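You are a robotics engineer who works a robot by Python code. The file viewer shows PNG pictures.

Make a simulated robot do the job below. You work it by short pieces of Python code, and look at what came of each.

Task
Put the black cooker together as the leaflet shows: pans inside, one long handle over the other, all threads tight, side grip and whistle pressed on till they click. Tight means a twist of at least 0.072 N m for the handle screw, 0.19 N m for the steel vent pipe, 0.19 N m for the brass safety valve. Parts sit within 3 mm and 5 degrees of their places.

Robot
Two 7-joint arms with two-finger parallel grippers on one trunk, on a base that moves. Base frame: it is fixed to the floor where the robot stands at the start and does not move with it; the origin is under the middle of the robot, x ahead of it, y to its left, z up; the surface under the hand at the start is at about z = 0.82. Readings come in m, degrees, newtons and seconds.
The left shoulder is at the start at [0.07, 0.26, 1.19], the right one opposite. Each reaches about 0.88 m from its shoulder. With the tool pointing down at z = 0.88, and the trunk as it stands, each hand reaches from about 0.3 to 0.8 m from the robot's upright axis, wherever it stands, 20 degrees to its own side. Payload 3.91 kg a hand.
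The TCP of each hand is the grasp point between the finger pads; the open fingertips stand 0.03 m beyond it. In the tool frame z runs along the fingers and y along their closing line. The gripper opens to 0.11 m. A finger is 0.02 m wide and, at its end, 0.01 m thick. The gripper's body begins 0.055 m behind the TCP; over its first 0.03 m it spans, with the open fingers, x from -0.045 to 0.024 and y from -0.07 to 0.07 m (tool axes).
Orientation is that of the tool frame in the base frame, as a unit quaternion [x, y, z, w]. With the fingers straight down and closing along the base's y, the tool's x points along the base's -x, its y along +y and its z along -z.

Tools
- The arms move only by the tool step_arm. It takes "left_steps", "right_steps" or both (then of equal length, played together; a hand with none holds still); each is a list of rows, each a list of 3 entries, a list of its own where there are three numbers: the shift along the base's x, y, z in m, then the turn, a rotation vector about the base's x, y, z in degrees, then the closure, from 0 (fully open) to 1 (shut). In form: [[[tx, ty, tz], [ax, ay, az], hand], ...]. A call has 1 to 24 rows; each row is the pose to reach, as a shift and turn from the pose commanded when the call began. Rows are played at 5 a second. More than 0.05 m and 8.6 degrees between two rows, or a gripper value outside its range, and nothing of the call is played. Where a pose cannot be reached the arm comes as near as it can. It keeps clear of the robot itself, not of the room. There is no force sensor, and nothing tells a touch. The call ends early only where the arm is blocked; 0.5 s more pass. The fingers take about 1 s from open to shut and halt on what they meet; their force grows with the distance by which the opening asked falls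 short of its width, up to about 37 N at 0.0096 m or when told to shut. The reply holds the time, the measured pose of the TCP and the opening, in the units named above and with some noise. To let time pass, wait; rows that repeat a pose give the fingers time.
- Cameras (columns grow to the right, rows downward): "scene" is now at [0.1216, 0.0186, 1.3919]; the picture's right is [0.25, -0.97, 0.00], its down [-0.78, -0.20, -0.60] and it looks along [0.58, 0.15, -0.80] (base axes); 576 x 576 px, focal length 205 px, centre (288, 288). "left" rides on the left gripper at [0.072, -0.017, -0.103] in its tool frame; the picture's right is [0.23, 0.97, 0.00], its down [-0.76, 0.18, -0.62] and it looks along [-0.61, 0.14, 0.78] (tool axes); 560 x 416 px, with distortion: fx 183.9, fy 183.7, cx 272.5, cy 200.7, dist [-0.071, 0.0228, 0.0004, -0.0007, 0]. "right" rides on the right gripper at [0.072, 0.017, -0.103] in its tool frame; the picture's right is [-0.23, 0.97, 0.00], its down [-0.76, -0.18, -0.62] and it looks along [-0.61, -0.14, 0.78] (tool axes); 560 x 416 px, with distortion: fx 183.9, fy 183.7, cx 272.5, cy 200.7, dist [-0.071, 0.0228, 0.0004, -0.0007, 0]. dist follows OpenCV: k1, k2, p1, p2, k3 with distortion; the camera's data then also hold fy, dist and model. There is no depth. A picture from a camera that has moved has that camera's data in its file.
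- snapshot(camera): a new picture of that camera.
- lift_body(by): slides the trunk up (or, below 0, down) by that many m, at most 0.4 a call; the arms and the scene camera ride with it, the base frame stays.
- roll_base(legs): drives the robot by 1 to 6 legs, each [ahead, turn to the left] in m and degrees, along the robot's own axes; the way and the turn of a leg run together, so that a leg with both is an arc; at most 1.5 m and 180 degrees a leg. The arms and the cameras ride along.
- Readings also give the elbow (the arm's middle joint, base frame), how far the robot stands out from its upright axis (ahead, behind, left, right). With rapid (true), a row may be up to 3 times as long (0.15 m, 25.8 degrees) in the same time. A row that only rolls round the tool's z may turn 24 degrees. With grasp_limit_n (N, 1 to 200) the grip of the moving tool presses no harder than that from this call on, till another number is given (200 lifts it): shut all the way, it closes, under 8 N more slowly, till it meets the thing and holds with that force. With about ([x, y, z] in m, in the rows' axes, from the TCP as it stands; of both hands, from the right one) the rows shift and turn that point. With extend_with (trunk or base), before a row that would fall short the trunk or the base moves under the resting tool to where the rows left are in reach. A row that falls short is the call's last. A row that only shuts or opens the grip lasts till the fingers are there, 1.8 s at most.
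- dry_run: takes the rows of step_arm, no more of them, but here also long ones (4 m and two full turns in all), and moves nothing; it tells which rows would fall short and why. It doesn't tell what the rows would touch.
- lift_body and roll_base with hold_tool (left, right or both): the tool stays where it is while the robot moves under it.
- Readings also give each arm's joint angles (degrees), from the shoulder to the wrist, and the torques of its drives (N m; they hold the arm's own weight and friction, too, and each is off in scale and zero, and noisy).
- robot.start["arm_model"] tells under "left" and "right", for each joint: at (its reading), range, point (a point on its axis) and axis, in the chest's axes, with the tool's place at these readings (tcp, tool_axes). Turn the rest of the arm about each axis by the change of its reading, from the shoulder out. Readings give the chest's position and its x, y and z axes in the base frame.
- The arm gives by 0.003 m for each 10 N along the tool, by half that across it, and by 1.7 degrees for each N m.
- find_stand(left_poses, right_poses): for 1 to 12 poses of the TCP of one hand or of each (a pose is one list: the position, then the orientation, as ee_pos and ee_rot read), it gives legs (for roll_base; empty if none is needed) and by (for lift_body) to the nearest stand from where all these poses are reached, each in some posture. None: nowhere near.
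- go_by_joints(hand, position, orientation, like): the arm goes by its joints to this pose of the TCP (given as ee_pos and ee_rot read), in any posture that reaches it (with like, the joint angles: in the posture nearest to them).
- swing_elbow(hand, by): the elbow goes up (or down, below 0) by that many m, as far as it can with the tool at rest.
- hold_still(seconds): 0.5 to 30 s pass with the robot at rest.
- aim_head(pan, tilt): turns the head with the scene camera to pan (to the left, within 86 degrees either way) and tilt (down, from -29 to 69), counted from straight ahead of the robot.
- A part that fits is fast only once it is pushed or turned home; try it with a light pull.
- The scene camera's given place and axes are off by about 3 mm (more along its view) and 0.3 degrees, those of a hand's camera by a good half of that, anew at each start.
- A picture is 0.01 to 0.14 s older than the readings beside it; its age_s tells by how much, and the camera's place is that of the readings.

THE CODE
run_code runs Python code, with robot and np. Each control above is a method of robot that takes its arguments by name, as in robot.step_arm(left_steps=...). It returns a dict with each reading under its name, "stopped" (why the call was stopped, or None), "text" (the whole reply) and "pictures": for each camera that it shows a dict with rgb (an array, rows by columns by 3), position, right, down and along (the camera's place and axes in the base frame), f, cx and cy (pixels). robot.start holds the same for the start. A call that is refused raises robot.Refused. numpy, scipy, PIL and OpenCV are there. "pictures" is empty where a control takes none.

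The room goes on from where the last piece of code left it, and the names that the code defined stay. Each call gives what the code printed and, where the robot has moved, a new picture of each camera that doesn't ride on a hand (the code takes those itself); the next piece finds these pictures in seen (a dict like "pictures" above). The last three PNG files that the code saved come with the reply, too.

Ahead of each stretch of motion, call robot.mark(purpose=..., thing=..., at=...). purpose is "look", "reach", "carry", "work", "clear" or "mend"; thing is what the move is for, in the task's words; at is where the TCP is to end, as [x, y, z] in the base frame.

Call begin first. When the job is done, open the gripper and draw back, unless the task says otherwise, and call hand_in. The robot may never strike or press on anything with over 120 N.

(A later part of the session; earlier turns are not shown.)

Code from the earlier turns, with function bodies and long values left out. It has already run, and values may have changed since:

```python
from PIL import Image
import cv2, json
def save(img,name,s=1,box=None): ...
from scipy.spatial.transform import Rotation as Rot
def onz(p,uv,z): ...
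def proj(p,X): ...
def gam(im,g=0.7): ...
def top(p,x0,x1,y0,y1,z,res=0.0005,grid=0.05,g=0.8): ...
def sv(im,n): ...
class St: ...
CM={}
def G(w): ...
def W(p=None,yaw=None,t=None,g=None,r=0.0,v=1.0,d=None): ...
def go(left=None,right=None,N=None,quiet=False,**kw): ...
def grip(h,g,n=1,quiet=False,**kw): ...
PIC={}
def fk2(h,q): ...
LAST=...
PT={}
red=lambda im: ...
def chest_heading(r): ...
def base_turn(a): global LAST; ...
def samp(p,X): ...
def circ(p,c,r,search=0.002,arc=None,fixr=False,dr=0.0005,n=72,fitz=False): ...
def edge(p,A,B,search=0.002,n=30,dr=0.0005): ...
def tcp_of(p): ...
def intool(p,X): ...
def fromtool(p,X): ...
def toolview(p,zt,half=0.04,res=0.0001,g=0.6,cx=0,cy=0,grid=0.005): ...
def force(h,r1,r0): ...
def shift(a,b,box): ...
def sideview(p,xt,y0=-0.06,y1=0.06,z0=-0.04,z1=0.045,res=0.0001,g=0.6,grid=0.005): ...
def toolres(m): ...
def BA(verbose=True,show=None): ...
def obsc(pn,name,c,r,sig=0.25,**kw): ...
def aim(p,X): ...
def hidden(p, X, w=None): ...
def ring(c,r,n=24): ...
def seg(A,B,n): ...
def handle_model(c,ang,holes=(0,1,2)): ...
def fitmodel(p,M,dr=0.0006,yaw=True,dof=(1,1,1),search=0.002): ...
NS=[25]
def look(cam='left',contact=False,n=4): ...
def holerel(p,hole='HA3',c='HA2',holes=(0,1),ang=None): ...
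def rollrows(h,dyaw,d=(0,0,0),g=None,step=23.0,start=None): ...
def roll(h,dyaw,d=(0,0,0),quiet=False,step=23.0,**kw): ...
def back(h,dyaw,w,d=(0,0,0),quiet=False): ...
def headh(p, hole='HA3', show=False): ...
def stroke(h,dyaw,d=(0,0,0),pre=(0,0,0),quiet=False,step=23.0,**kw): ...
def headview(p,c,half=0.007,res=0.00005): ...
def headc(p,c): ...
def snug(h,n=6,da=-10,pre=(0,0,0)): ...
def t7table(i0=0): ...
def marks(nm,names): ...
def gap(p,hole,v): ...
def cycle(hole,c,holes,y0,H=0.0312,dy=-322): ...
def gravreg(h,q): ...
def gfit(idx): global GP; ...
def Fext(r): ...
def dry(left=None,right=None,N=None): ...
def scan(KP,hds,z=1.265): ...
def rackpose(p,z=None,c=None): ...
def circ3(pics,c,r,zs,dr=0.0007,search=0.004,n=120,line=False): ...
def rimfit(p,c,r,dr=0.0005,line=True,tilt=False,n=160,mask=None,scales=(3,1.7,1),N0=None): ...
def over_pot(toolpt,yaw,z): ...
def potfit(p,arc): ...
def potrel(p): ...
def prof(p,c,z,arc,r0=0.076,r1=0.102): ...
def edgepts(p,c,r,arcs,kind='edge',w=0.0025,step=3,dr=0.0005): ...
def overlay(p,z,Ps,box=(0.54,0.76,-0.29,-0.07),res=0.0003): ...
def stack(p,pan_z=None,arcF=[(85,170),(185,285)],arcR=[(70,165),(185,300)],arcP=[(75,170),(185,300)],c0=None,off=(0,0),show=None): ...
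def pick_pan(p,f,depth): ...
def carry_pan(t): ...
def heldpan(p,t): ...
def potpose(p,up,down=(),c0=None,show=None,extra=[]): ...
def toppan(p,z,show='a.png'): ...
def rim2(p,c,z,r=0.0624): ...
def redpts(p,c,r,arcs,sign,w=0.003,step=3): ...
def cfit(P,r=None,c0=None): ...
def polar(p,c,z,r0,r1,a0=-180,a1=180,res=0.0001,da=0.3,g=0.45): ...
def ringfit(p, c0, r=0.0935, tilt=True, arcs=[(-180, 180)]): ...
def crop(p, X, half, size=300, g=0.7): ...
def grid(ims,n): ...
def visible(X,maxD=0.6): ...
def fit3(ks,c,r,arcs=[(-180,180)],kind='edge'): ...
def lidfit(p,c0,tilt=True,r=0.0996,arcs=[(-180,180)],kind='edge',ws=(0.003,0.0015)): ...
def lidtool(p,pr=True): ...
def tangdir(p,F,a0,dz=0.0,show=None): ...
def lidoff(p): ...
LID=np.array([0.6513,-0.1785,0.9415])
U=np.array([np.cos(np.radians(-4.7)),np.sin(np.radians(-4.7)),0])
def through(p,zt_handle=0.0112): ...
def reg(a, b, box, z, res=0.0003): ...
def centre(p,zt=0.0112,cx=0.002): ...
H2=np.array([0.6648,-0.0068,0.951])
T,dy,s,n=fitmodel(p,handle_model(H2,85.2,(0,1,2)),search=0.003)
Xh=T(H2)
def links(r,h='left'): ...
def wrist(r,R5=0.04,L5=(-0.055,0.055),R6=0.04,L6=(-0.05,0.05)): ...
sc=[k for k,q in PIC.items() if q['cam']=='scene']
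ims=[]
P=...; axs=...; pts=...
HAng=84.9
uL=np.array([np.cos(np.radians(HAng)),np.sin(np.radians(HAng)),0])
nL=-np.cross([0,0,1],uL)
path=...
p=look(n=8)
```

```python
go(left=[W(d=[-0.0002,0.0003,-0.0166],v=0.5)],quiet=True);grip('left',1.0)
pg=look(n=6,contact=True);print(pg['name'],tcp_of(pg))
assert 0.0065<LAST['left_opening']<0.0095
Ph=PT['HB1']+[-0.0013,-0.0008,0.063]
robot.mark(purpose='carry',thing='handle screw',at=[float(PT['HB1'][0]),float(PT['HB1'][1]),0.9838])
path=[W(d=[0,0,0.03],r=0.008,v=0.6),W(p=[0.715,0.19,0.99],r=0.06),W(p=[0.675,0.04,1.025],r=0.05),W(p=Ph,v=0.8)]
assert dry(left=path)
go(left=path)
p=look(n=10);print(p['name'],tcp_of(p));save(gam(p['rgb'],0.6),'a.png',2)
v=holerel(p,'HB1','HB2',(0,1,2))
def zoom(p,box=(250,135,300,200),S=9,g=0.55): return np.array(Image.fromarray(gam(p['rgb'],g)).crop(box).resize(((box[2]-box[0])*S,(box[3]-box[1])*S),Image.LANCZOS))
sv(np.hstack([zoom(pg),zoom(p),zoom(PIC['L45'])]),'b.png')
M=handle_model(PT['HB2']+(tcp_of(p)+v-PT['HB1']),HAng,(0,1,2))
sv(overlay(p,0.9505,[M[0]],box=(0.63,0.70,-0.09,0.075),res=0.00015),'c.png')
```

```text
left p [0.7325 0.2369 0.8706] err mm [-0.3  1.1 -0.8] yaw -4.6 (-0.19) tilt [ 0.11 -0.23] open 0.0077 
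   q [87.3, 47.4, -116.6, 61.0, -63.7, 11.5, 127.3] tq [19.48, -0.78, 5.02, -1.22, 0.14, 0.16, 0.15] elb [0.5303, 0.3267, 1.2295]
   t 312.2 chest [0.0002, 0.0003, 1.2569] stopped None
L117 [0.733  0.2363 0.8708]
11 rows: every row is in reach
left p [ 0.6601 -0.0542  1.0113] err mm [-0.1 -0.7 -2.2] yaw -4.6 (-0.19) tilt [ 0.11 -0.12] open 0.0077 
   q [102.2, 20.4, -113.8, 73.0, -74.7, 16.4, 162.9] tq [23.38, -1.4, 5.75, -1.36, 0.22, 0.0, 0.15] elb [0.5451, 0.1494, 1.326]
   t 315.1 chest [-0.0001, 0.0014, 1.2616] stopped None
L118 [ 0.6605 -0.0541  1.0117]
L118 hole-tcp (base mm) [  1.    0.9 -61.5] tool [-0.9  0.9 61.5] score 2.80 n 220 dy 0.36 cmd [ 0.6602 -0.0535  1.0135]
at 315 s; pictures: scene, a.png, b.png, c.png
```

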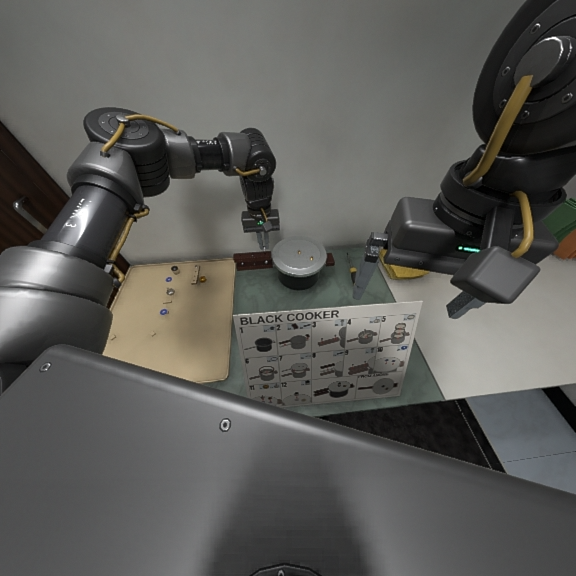

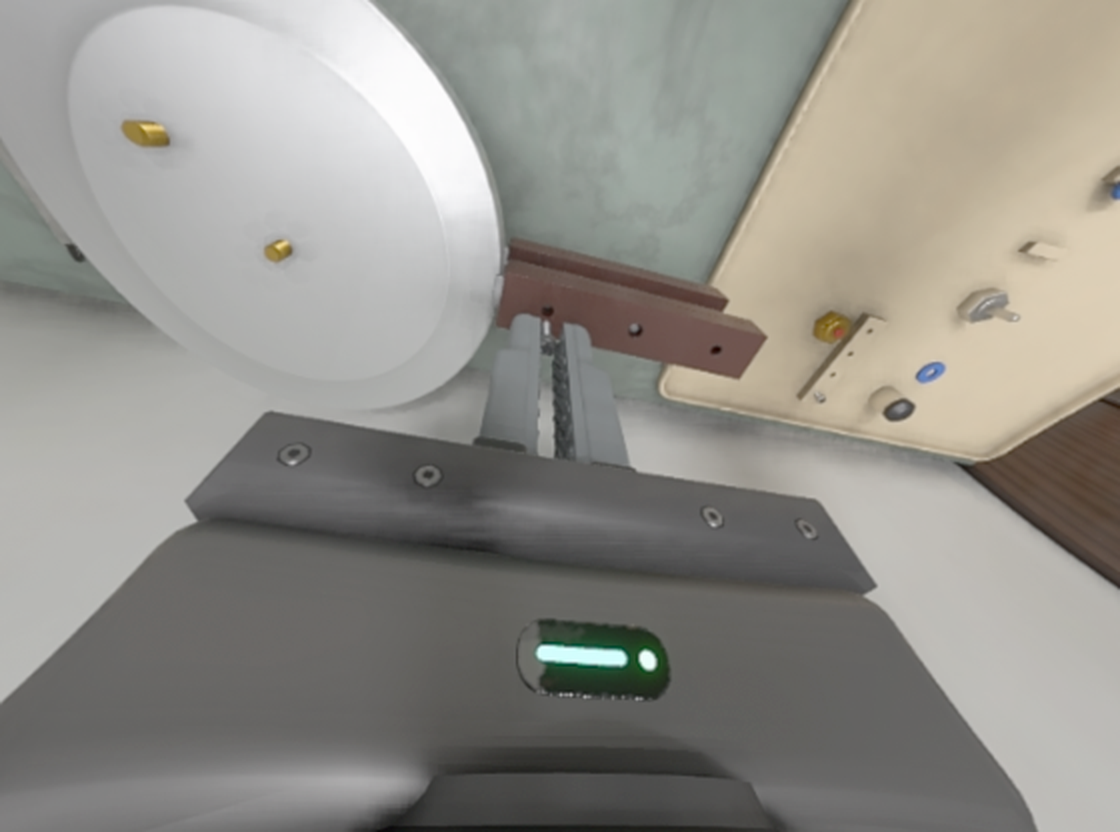

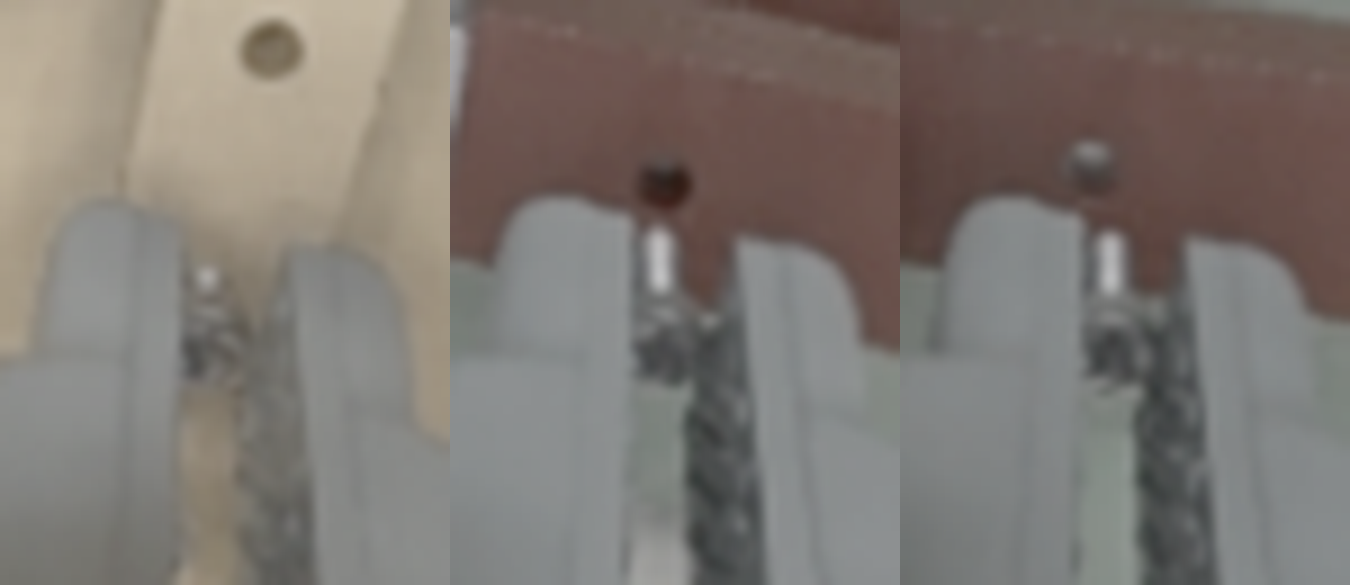

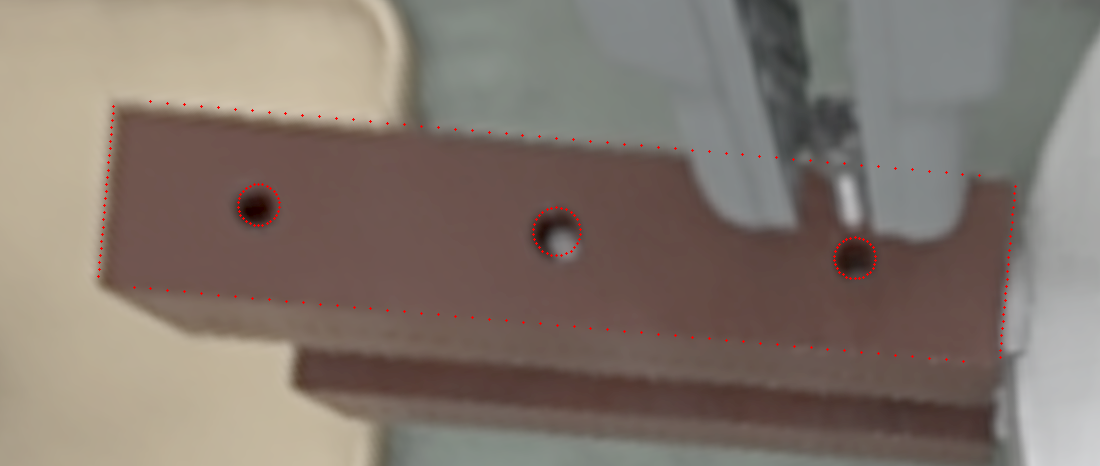

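```python
for k in ('L24','L25','L26'):
    holerel(PIC[k],'HA3','HA2',(0,1),ang=85.6)
for k in ('L45','L46','L47','L48','L49'):
    holerel(PIC[k],'HA1','HA2',(1,),ang=85.6);print('   ',PIC[k]['cmd']['yaw'],PIC[k]['read']['left_opening'])
go(left=[W(d=[0.0009,0.0009,-0.0143],v=0.4)],quiet=True)
p=look(n=10);v=holerel(p,'HB1','HB2',(0,1,2))
sv(np.hstack([zoom(p),zoom(PIC['L46']),zoom(PIC['L25'])]),'b.png')
```

```text
L24 hole-tcp (base mm) [ -2.1  -0.8 -62.9] tool [ 1.8 -0.9 62.9] score 2.39 n 190 dy 0.69 cmd [0.6675 0.0324 0.9685]
L25 hole-tcp (base mm) [ -1.2   0.7 -36.6] tool [ 1.1  0.6 36.6] score 2.60 n 182 dy 0.64 cmd [0.6664 0.032  0.9419]
L26 hole-tcp (base mm) [  0.3   0.  -33.5] tool [-0.3  0.1 33.5] score 2.61 n 184 dy 0.18 cmd [0.6664 0.0322 0.9394]
L45 hole-tcp (base mm) [ -0.4  -1.9 -62.8] tool [-0.1 -1.9 62.8] score 2.76 n 164 dy 1.32 cmd [ 0.6597 -0.058   0.9685]
    -8.0 0.0078
L46 hole-tcp (base mm) [  1.3   1.6 -48.1] tool [-1.2  1.7 48.1] score 2.90 n 161 dy 1.68 cmd [ 0.6586 -0.0599  0.953 ]
    -8.0 0.0078
L47 hole-tcp (base mm) [  1.3   0.8 -35.7] tool [-1.2  1.  35.7] score 2.89 n 152 dy 1.88 cmd [ 0.6591 -0.0586  0.9372]
    -8.0 0.0078
L48 hole-tcp (base mm) [  0.6  -0.4 -33.1] tool [-0.9 -0.2 33.1] score 2.77 n 152 dy 0.87 cmd [ 0.6597 -0.0575  0.938 ]
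    -8.0 0.0078
L49 hole-tcp (base mm) [ -0.3  -0.1 -31.8] tool [ 0.2 -0.2 31.8] score 2.88 n 150 dy 2.35 cmd [ 0.6597 -0.0575  0.9365]
    -3.0 0.0139
L119 hole-tcp (base mm) [ -0.8  -0.3 -46.8] tool [ 0.9 -0.5 46.7] score 2.94 n 209 dy 0.25 cmd [ 0.6611 -0.0526  0.9992]
at 316 s; pictures: scene, b.png
```

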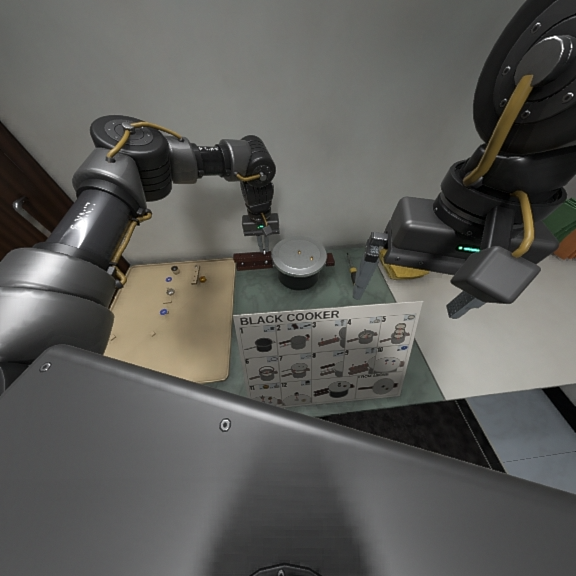

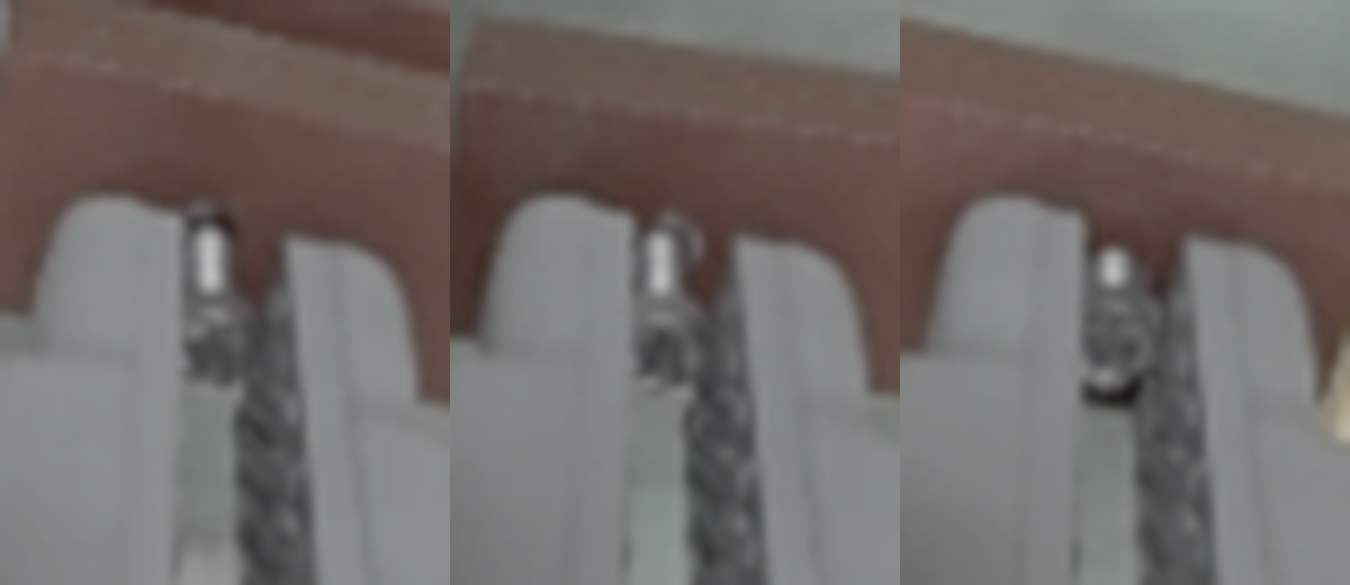

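```python
go(left=[W(d=[-0.0005,-0.0002,-0.0008],v=0.3),W(d=[0,0,-0.0085],v=0.25)],quiet=True)
p=look(n=8,contact=True);v=holerel(p,'HB1','HB2',(1,2));print(Fext(LAST))
if np.linalg.norm(v[:2])<0.0012 and -v[2]<0.039:
    go(left=[W(d=[v[0]*0.6,v[1]*0.6,v[2]+0.0328],v=0.2)],quiet=True)
    p2=look(n=8,contact=True);v=holerel(p2,'HB1','HB2',(1,2));print(Fext(LAST),tcp_of(p2))
    print(lidfit(p2,LID,True,r=0.0757),lidfit(PIC['L119'],LID,True,r=0.0757))
    sv(np.hstack([zoom(p),zoom(p2),zoom(PIC['L48'])]),'b.png')
```

```text
L120 hole-tcp (base mm) [ -0.   -0.2 -37.8] tool [ 0.  -0.3 37.8] score 3.10 n 188 dy 0.70 cmd [ 0.6606 -0.0528  0.9899]
(array([ 0.1683, -0.0922,  0.2094]), np.float64(0.024500797060306195))
L121 hole-tcp (base mm) [  0.5  -0.2 -36.6] tool [-0.2 -0.2 36.6] score 3.04 n 188 dy 0.75 cmd [ 0.6606 -0.0529  0.9849]
(array([-0.2328, -0.8096, -6.4808]), np.float64(-0.055590595454365815)) [ 0.6617 -0.0527  0.9878]
(array([ 0.6497, -0.1764,  0.9472]), array([-0.86,  0.69]), 'mad 0.05 n 17') (array([ 0.6503, -0.1766,  0.9468]), array([ 0.06, -0.14]), 'mad 0.01 n 16')
at 317 s; pictures: scene, b.png
```

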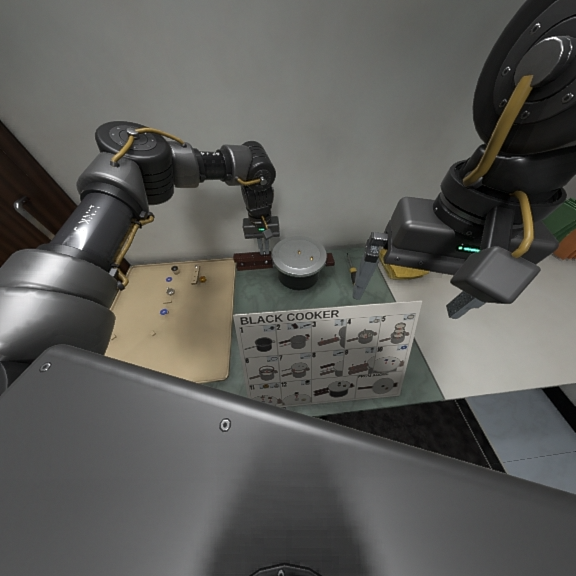

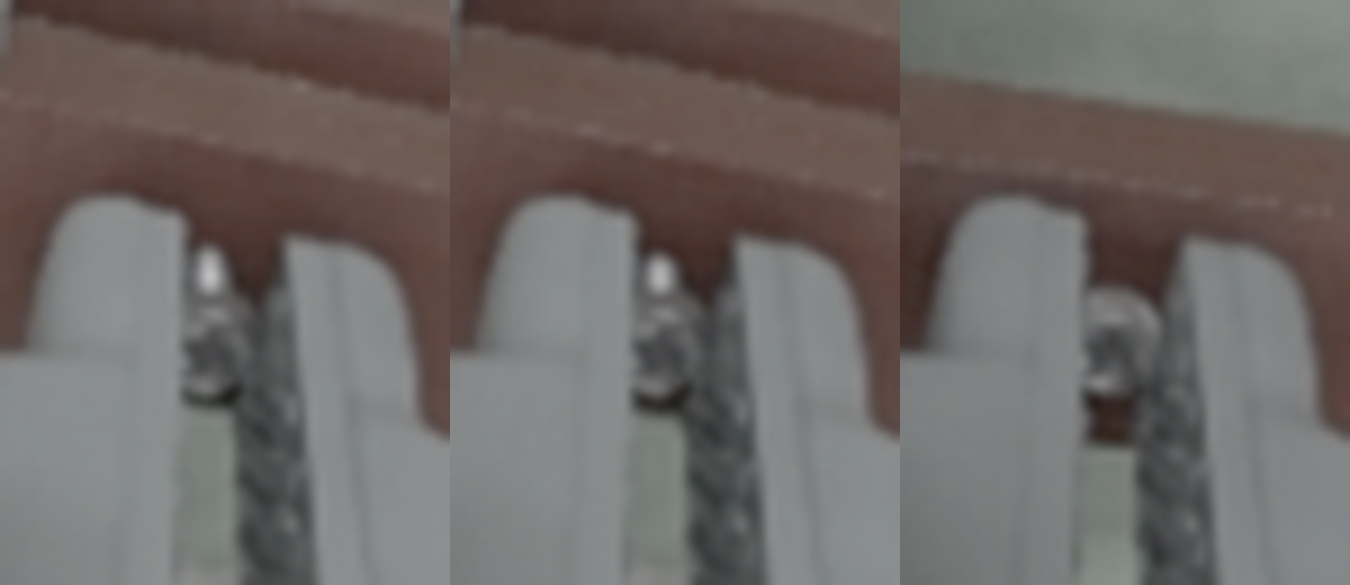

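```python
def holeview(p,X,depth=0.0084,half=0.007,r1=0.0031,r2=0.0026,g=0.4):
    # top view at the tang's plane; red: the handle's hole at its top face, yellow: at its underside
    z=X[2]-depth;res=0.00003;box=(X[0]-half,X[0]+half,X[1]-half,X[1]+half);im=top(p,*box,z,res=res,grid=0,g=g);t=np.linspace(0,6.283,60)
    for dz,r,col in ((0,r1,(255,0,0)),(depth,r1,(255,255,0)),(depth+0.004,r2,(0,255,255))):
        for Y in X+np.stack([r*np.cos(t),r*np.sin(t),0*t-dz],1):
            Y=onz(p,proj(p,Y)[0],z);cv2.circle(im,(int(round((box[3]-Y[1])/res)),int(round((box[1]-Y[0])/res))),1,col,-1)
    cv2.putText(im,p['name'],(4,16),0,0.5,(255,255,255),1);return cv2.resize(im,(460,460))
ims=[]
for k in ('L114','L118'):
    q=PIC[k];T,dy,s,n=fitmodel(q,handle_model(PT['HB2'],HAng,(0,1,2)),search=0.0025)
    for h in ('HB3','HB2','HB1'):
        X=T(PT[h]);X2=circ(q,X,0.0036 if h=='HB2' else 0.0031,search=0.001,fixr=True)[0];print(k,h,np.round((X2-X)*1e3,2));ims.append(holeview(q,X2))
sv(grid(ims,3),'a.png')
```

```text
L114 HB3 [-0.16 -0.3   0.  ]
L114 HB2 [ 0.46 -0.1   0.  ]
L114 HB1 [ 0.07 -0.18  0.  ]
L118 HB3 [0.27 0.35 0.  ]
L118 HB2 [-0.54 -0.14  0.  ]
L118 HB1 [-0.23  0.06  0.  ]
at 317 s; pictures: a.png
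```

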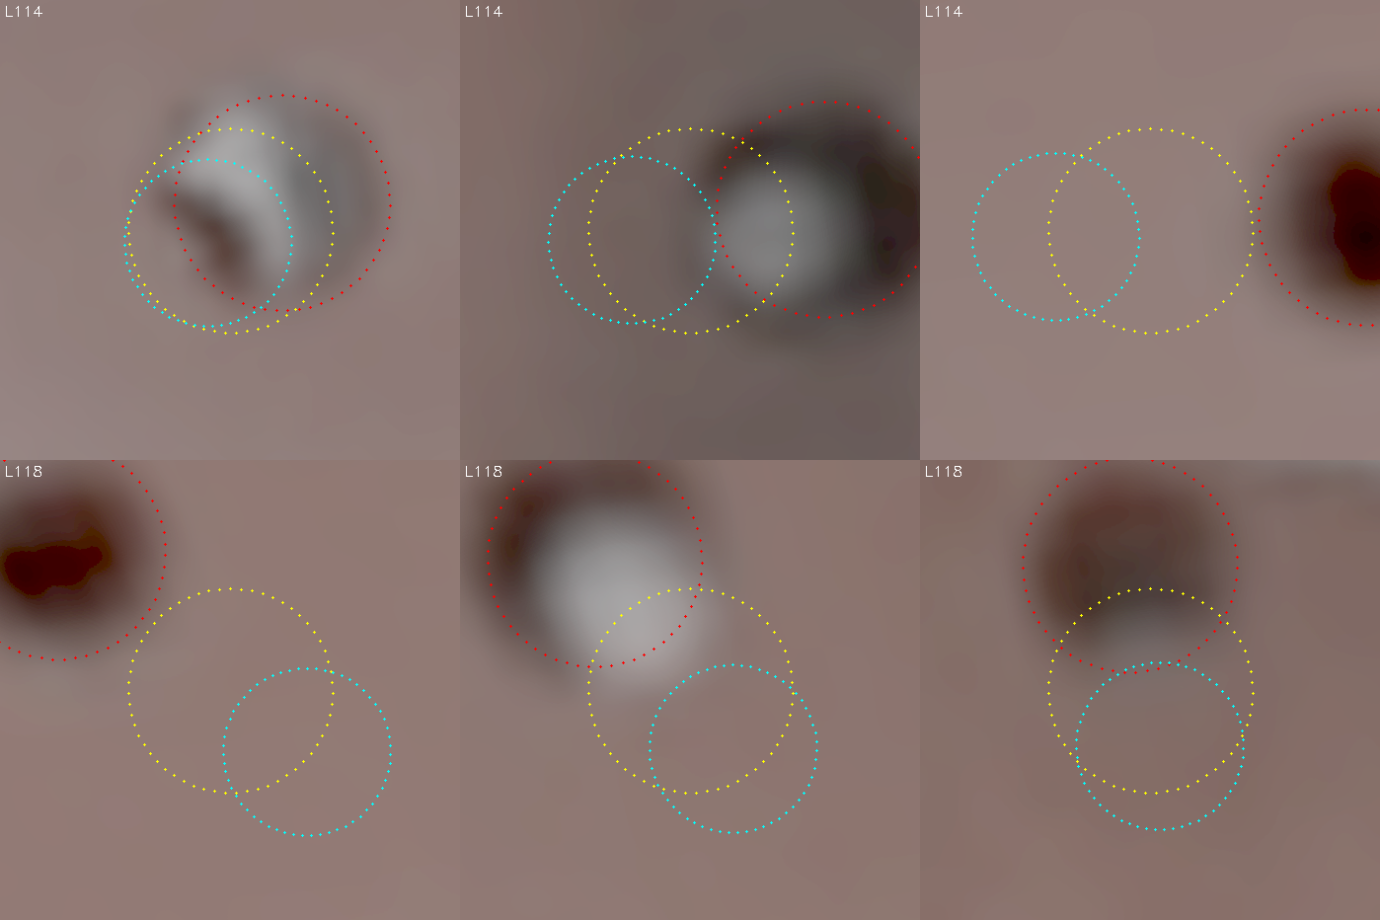

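```python
robot.mark(purpose='mend',thing='handle screw',at=[0.662,-0.052,0.984])
go(left=[W(d=[0,0,0.0037],v=0.3),W(d=[0.0004,0.0006,0],v=0.1),W(d=[0,0,-0.0035],v=0.15)],N=5,quiet=True)
p2=look(n=8,contact=True);v=holerel(p2,'HB1','HB2',(1,2));print(Fext(LAST),tcp_of(p2))
sv(np.hstack([zoom(PIC['L121']),zoom(p2),zoom(PIC['L48'])]),'b.png')
```

```text
L122 hole-tcp (base mm) [  0.2  -0.4 -36.5] tool [-0.1 -0.4 36.5] score 3.08 n 188 dy 0.77 cmd [ 0.661  -0.0523  0.9851]
(array([ 0.5513, -0.4692, -6.7626]), np.float64(0.02439383390451655)) [ 0.6621 -0.0527  0.988 ]
at 318 s; pictures: scene, b.png
```

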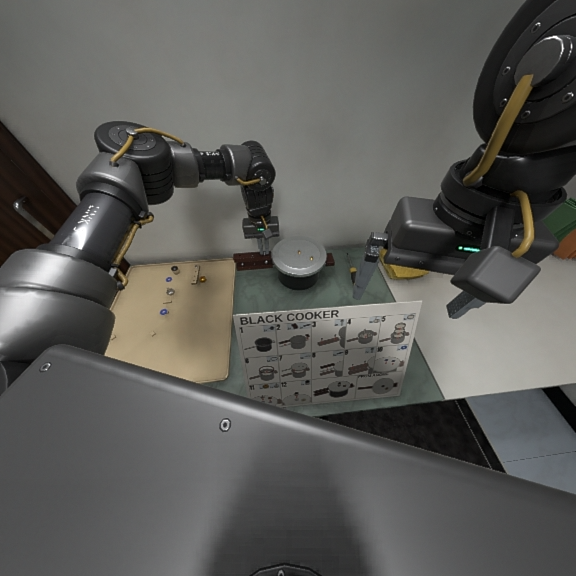

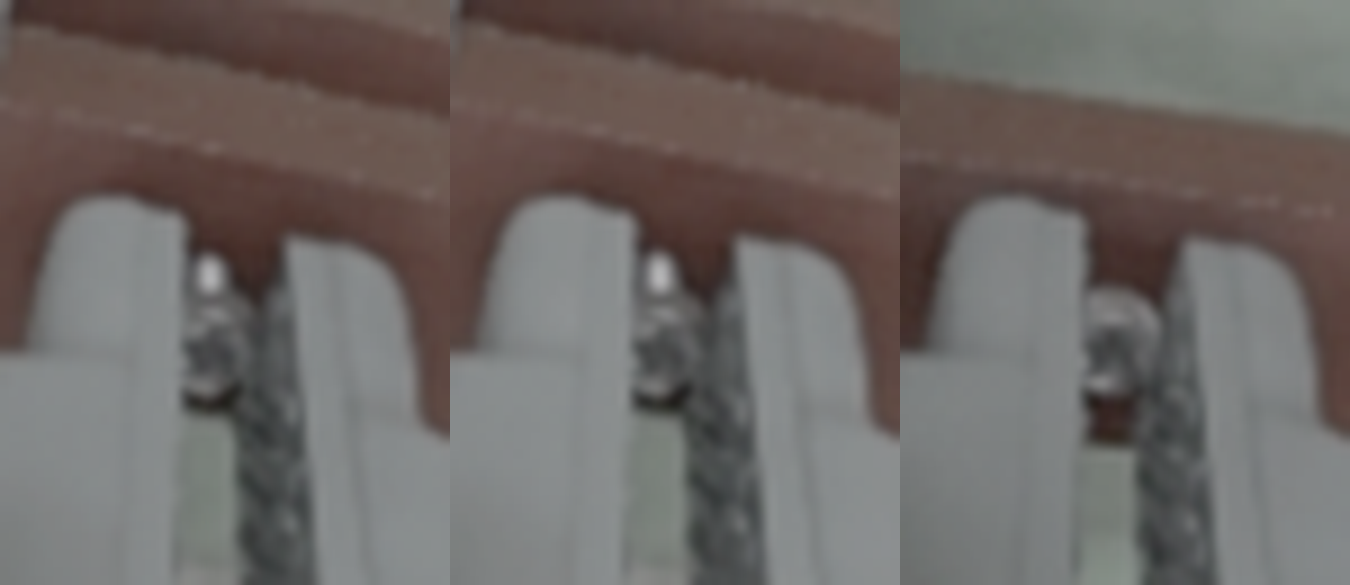

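```python
for k,c0 in (('L116',[0.709,0.2375]),('L117',[0.709,0.2375])):
    q=PIC[k];X1=circ(q,[*c0,0.836],0.0027,search=0.003)[0];X2=circ(q,[0.6855,0.2395,0.836],0.0027,search=0.003)[0];print(k,np.round(intool(q,X1)*1e3,1),np.round(intool(q,X2)*1e3,1),'next hole',np.round(intool(q,2*X1-X2)*1e3,1))
q=PIC['L44'];X2=circ(q,[0.6855,0.2395,0.836],0.0027,search=0.003)[0];print('L44',np.round(intool(q,X2)*1e3,1))
ims=[toolview(PIC[k],zt,half=0.010,res=0.00005,g=0.55,grid=0.002) for k,zt in (('L118',0.0252),('L122',0.0252),('L45',0.0243),('L118',0.045),('L119',0.045),('L45',0.044))]
sv(grid(ims,3),'a.png')
ims=[]
for k in ('L118','L122'):
    q=PIC[k];T,dy,s,n=fitmodel(q,handle_model(PT['HB2'],HAng,(1,2)),search=0.0025);X=T(PT['HB1']);print(k,X,HAng+dy)
    ims.append(top(q,0.64,0.68,-0.095,-0.06,X[2]-0.0087,res=0.00006,grid=0.005,g=0.8))
    for r_,z_ in ((0.0757,0.9415),(0.0996,0.9385)):
        F=lidfit(q,[*LID[:2],z_],False,r=r_);print('   ',F)
    print('   studs',circ(q,[*LID[:2],X[2]+0.002],0.003,search=0.004),circ(q,[0.613,-0.215,X[2]+0.002],0.003,search=0.004))
sv(np.hstack(ims),'b.png')
```

```text
L116 [24.1  0.4 51.8] [47.9  0.6 51.8] next hole [ 0.2  0.2 51.8]
L117 [24.4 -0.1 34.8] [48.  -0.1 34.7] next hole [ 0.7 -0.1 34.8]
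L44 [23.1 -0.1 33.7]
L118 [ 0.6615 -0.0532  0.9502] 85.34660196187232
    (array([ 0.6506, -0.1785,  0.9407]), array([0., 0.]), 'mad 0.11 n 33')
    (array([ 0.6506, -0.1774,  0.94  ]), array([0., 0.]), 'mad 0.14 n 52')
   studs (array([ 0.6506, -0.1781,  0.9522]), np.float64(0.0030792012689708137), np.float64(2.764928191524894)) (array([ 0.6127, -0.2145,  0.9522]), np.float64(0.0034173984843381753), np.float64(2.9327442419231335))
L122 [ 0.6624 -0.0531  0.9514] 85.87027233305736
    (array([ 0.6501, -0.1765,  0.9467]), array([0., 0.]), 'mad 0.02 n 17')
    (array([ 0.6507, -0.1772,  0.9407]), array([0., 0.]), 'mad 0.20 n 43')
   studs (array([ 0.6503, -0.1775,  0.9534]), np.float64(0.0031246823298898842), np.float64(2.7879855781091667)) (array([ 0.6126, -0.2143,  0.9534]), np.float64(0.0029573887417291365), np.float64(2.93392808072551))
at 318 s; pictures: a.png, b.png
```

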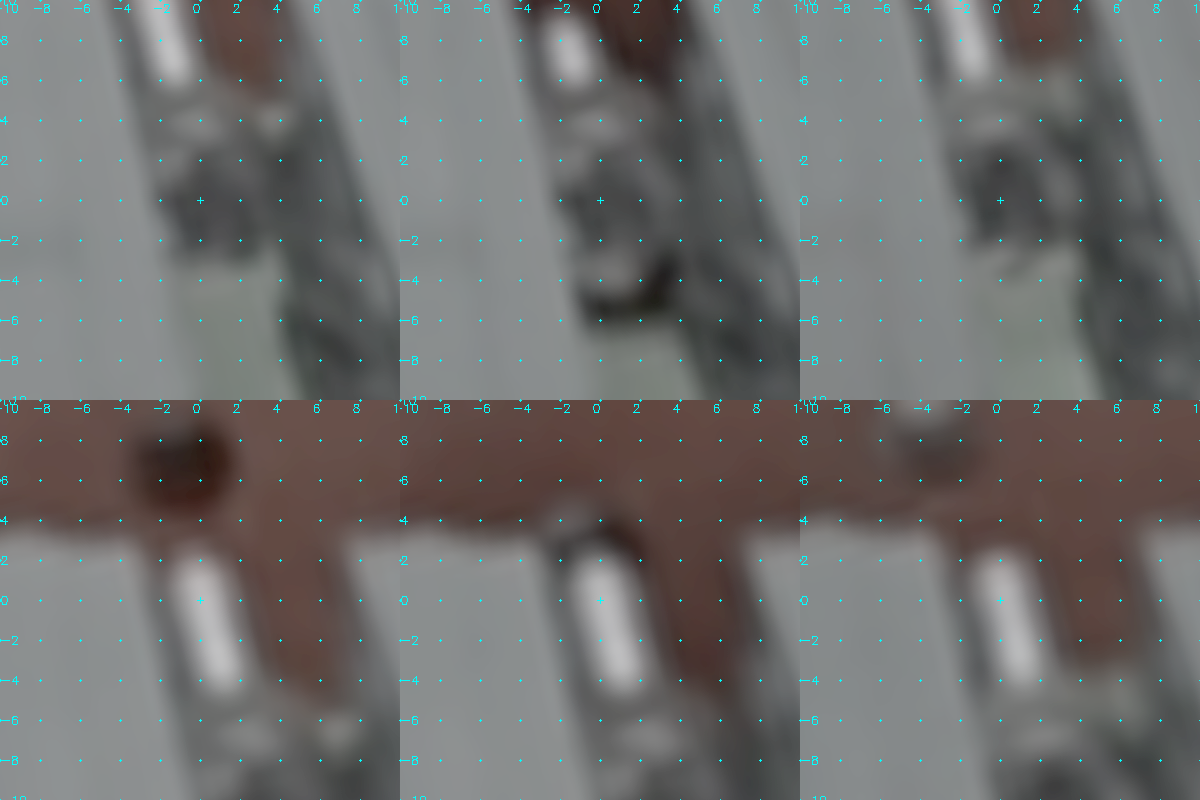

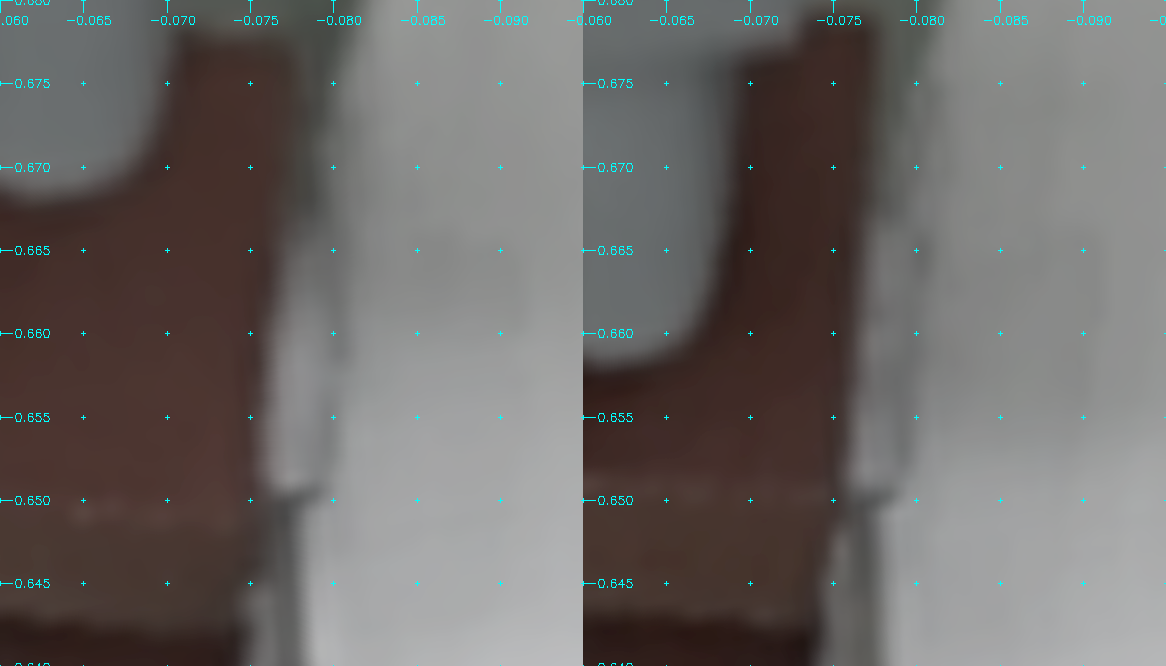

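```python
go(left=[W(d=[0,0,0.0027],v=0.3),W(d=[-0.002,-0.0004,0],v=0.05),W(d=[0,0,-0.0022],v=0.15)],N=6,quiet=True)
p2=look(n=8,contact=True);v=holerel(p2,'HB1','HB2',(1,2));print(Fext(LAST),tcp_of(p2))
X=tcp_of(p2)+v
sv(np.hstack([zoom(PIC['L122']),zoom(p2),zoom(PIC['L48'])]),'a.png')
sv(top(p2,0.64,0.68,-0.095,-0.06,X[2]-0.009,res=0.00006,grid=0.005,g=0.8),'b.png');print(X)
```

```text
L123 hole-tcp (base mm) [  1.9  -0.1 -35.2] tool [-1.8 -0.  35.2] score 3.03 n 188 dy 0.63 cmd [ 0.659  -0.0527  0.9856]
(array([-0.7307,  1.8411,  0.6294]), np.float64(0.0344411988111383)) [ 0.6603 -0.0525  0.9856]
[ 0.6622 -0.0526  0.9504]
at 319 s; pictures: scene, a.png, b.png
```

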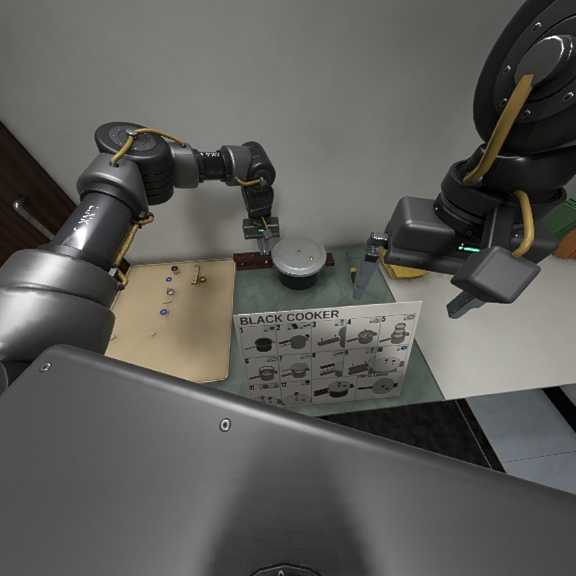

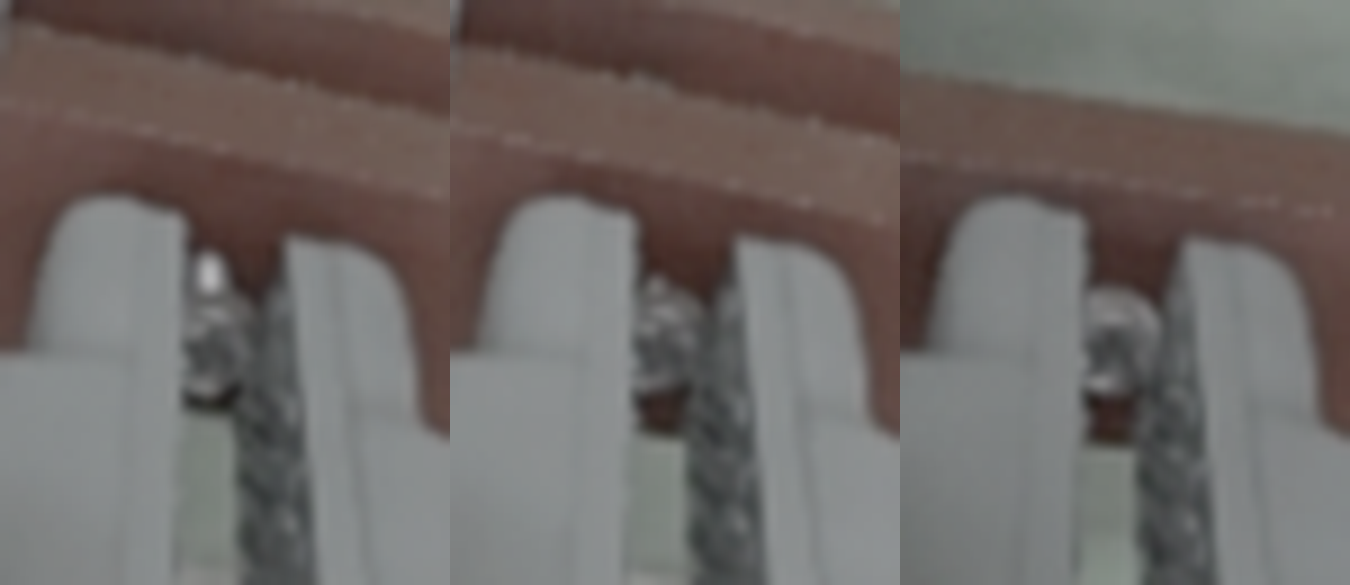

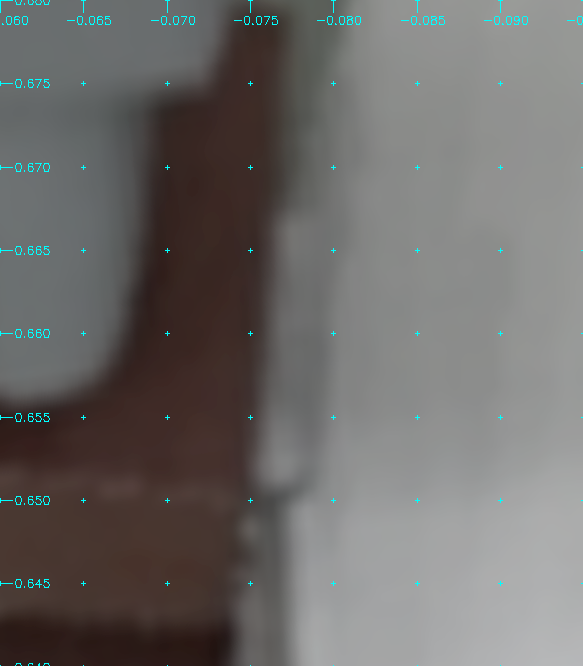

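```python
robot.mark(purpose='work',thing='handle screw',at=[0.6605,-0.0525,0.982])
print(LAST['left_joint angles'])
go(left=[W(d=[0,0,-0.0014],v=0.2)],quiet=True);print(Fext(LAST))
roll('left',-316,d=(0,0,-0.0005));print(Fext(LAST))
pa=look(n=6,contact=True)
back('left',-94.5-CM['left']['yaw'],0.0135,quiet=True)
pb=look(n=10);v=holerel(pb,'HB1','HB2',(1,2));save(gam(pb['rgb'],0.6),'a.png',2)
T,dy,s,n=fitmodel(pb,handle_model(PT['HB2'],HAng,(1,2)),search=0.0025);print(HAng+dy)
X3=circ(pb,T(PT['HB3']),0.0031,search=0.001,fixr=True)[0]
sv(np.hstack([holeview(pb,X3,depth=0.009),cv2.resize(toolview(pb,0.0252,half=0.012,res=0.00005,g=0.55,grid=0.002),(460,460))]),'b.png')
```

```text
[99.3, 20.6, -113.7, 72.5, -73.1, 14.1, 162.7]
(array([ 0.1504,  0.0304, -3.3954]), np.float64(0.004455245087609971))
left p [ 0.6599 -0.053   0.9831] err mm [ 0.9 -0.3 -0.6] yaw -320.6 (-0.23) tilt [0.18 0.19] open 0.0077 
   q [105.5, 17.3, -129.1, 75.6, -59.9, 22.8, -146.5] tq [21.71, -0.89, 3.35, -2.66, -0.04, -0.16, 0.18] elb [0.5364, 0.1361, 1.3437]
   t 323.4 chest [-0.0006, -0.0007, 1.2615] stopped None
(array([ 1.4347,  1.0032, -3.9004]), np.float64(-0.0553916404876941))
L125 hole-tcp (base mm) [ -1.1   0.1 -32. ] tool [ 0.1 -1.4 32. ] score 3.24 n 140 dy 1.19 cmd [ 0.659  -0.0527  0.9837]
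86.29038115130156
at 327 s; pictures: scene, a.png, b.png
```

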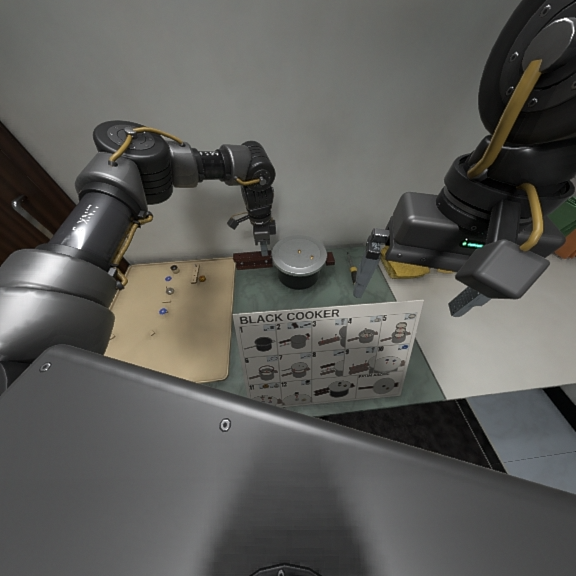

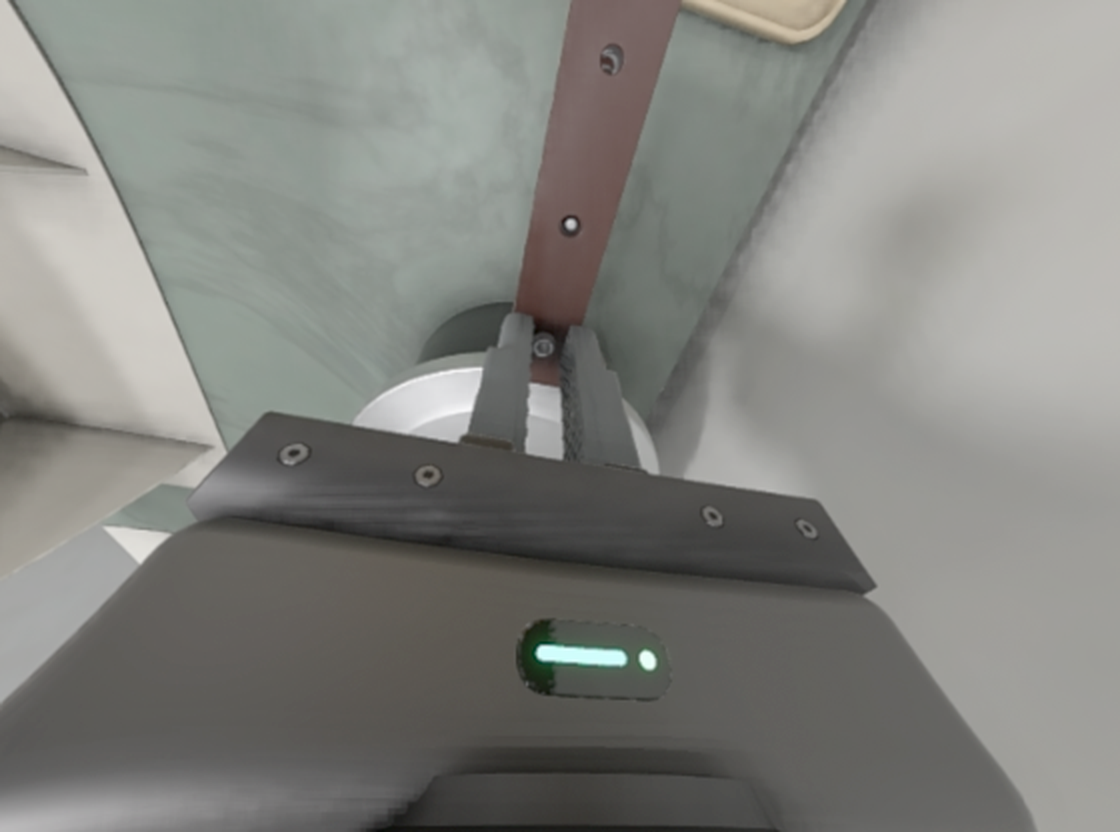

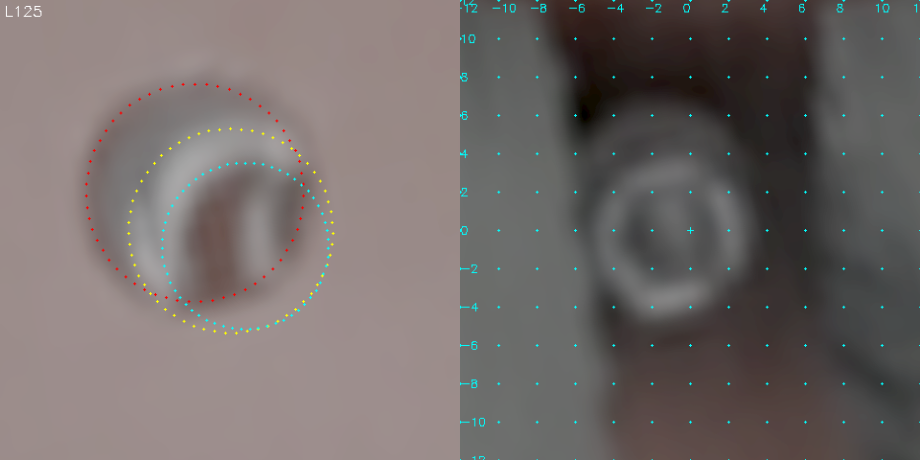

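```python
def upd(p,holes=(1,2)):
    global HAng,uL,nL
    T,dy,s,n=fitmodel(p,handle_model(PT['HB2'],HAng,holes),search=0.0025);c=T(PT['HB2']);HAng+=dy
    uL=np.array([np.cos(np.radians(HAng)),np.sin(np.radians(HAng)),0]);nL=-np.cross([0,0,1],uL)
    PT['HB2']=np.array([c[0],c[1],0.9505]);PT['HB1']=PT['HB2']-uL*0.045;PT['HB3']=PT['HB2']+uL*0.045
    print('   handle B',np.round(c,4),'dir %.2f'%HAng)
upd(pb)
def last(): return PIC['L%d'%NS[0]]
Z=[]
for i in range(2):
    cycle('HB1','HB2',(1,2),-4.4,H=0.0315,dy=-320);upd(last());Z.append(zoom(last()));print('   ',Fext(LAST))
sv(np.hstack(Z),'a.png')
```

```text
handle B [ 0.6619 -0.0078  0.9508] dir 86.29
L126 hole-tcp (base mm) [ -0.8   0.  -31.4] tool [ 0.8 -0.3 31.4] score 3.08 n 184 dy 0.25 cmd [ 0.659  -0.0527  0.9837]
   head h 6.7 pre [-0.9  0.   0.1]
   t7 0.11 open 0.0078 q7 -148.6 t 333.3
   handle B [ 0.6627 -0.0076  0.9511] dir 86.75
    (array([-1.1536,  0.5543,  2.2484]), np.float64(-0.12561568283842245))
L127 hole-tcp (base mm) [  1.2  -0.2 -32.7] tool [-1.1 -0.4 32.7] score 3.08 n 182 dy -0.58 cmd [ 0.6581 -0.0527  0.9835]
   head h 7.0 pre [ 0.8 -0.1 -0.9]
   t7 0.3 open 0.0079 q7 -150.2 t 342.0
   handle B [ 0.6634 -0.0084  0.9508] dir 86.36
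    (array([-2.5813,  0.0288, -0.0648]), np.float64(0.06421497257273531))
at 342 s; pictures: scene, a.png
```

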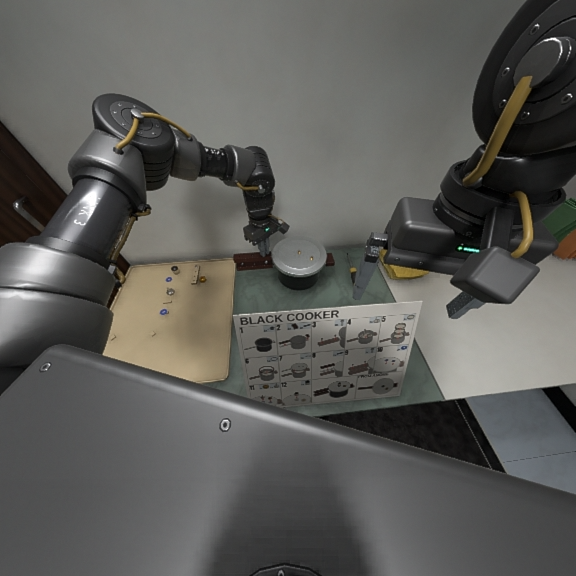

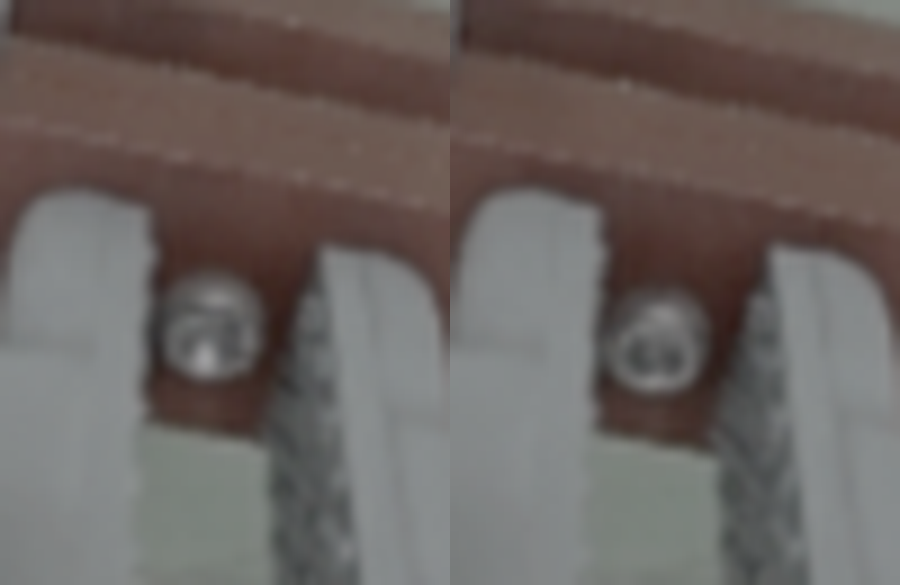

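```python
back('left',-4.4-CM['left']['yaw'],0.0135,quiet=True);p=look(n=12);v=holerel(p,'HB1','HB2',(1,2));print('h %.1f'%(gap(p,'HB1',v)[0]*1e3));upd(p)
HB_=HAng
def headview(q,hole,c,holes,ang):
    T,dy,s,n=fitmodel(q,handle_model(PT[c],ang,holes),search=0.003);X=T(PT[hole])
    im=top(q,X[0]-0.008,X[0]+0.018,X[1]-0.007,X[1]+0.007,X[2],res=0.00007,grid=0,g=0.5)
    for a in range(-6,18,2):
        j=int((0.018-a*1e-3)/0.00007);cv2.line(im,(0,j),(10,j),(0,255,255),1);cv2.putText(im,str(a),(12,j+4),0,0.35,(0,255,255),1)
    cv2.putText(im,q['name'],(130,14),0,0.5,(255,255,0),1);return im[:370,:198]
r1=[headview(PIC[k],'HB1','HB2',(1,2),HAng) for k in ('L126','L127',p['name'])]
r2=[headview(PIC[k],'HA1','HA2',(1,),87.5) for k in ('L49','L50','L51','L52','L53')]
r3=[headview(PIC[k],'HA3','HA2',(0,1),86) for k in ('L27','L29','L31','L33','L35','L37')]
sv(np.vstack([grid(r,6) for r in (r1,r2,r3)]),'a.png')
```

```text
L128 hole-tcp (base mm) [  1.7  -0.6 -31.1] tool [-1.8 -0.6 31.1] score 3.11 n 180 dy 1.01 cmd [ 0.6589 -0.0529  0.9823]
h 4.8
   handle B [ 0.6626 -0.0086  0.9505] dir 87.57
at 346 s; pictures: scene, a.png
```

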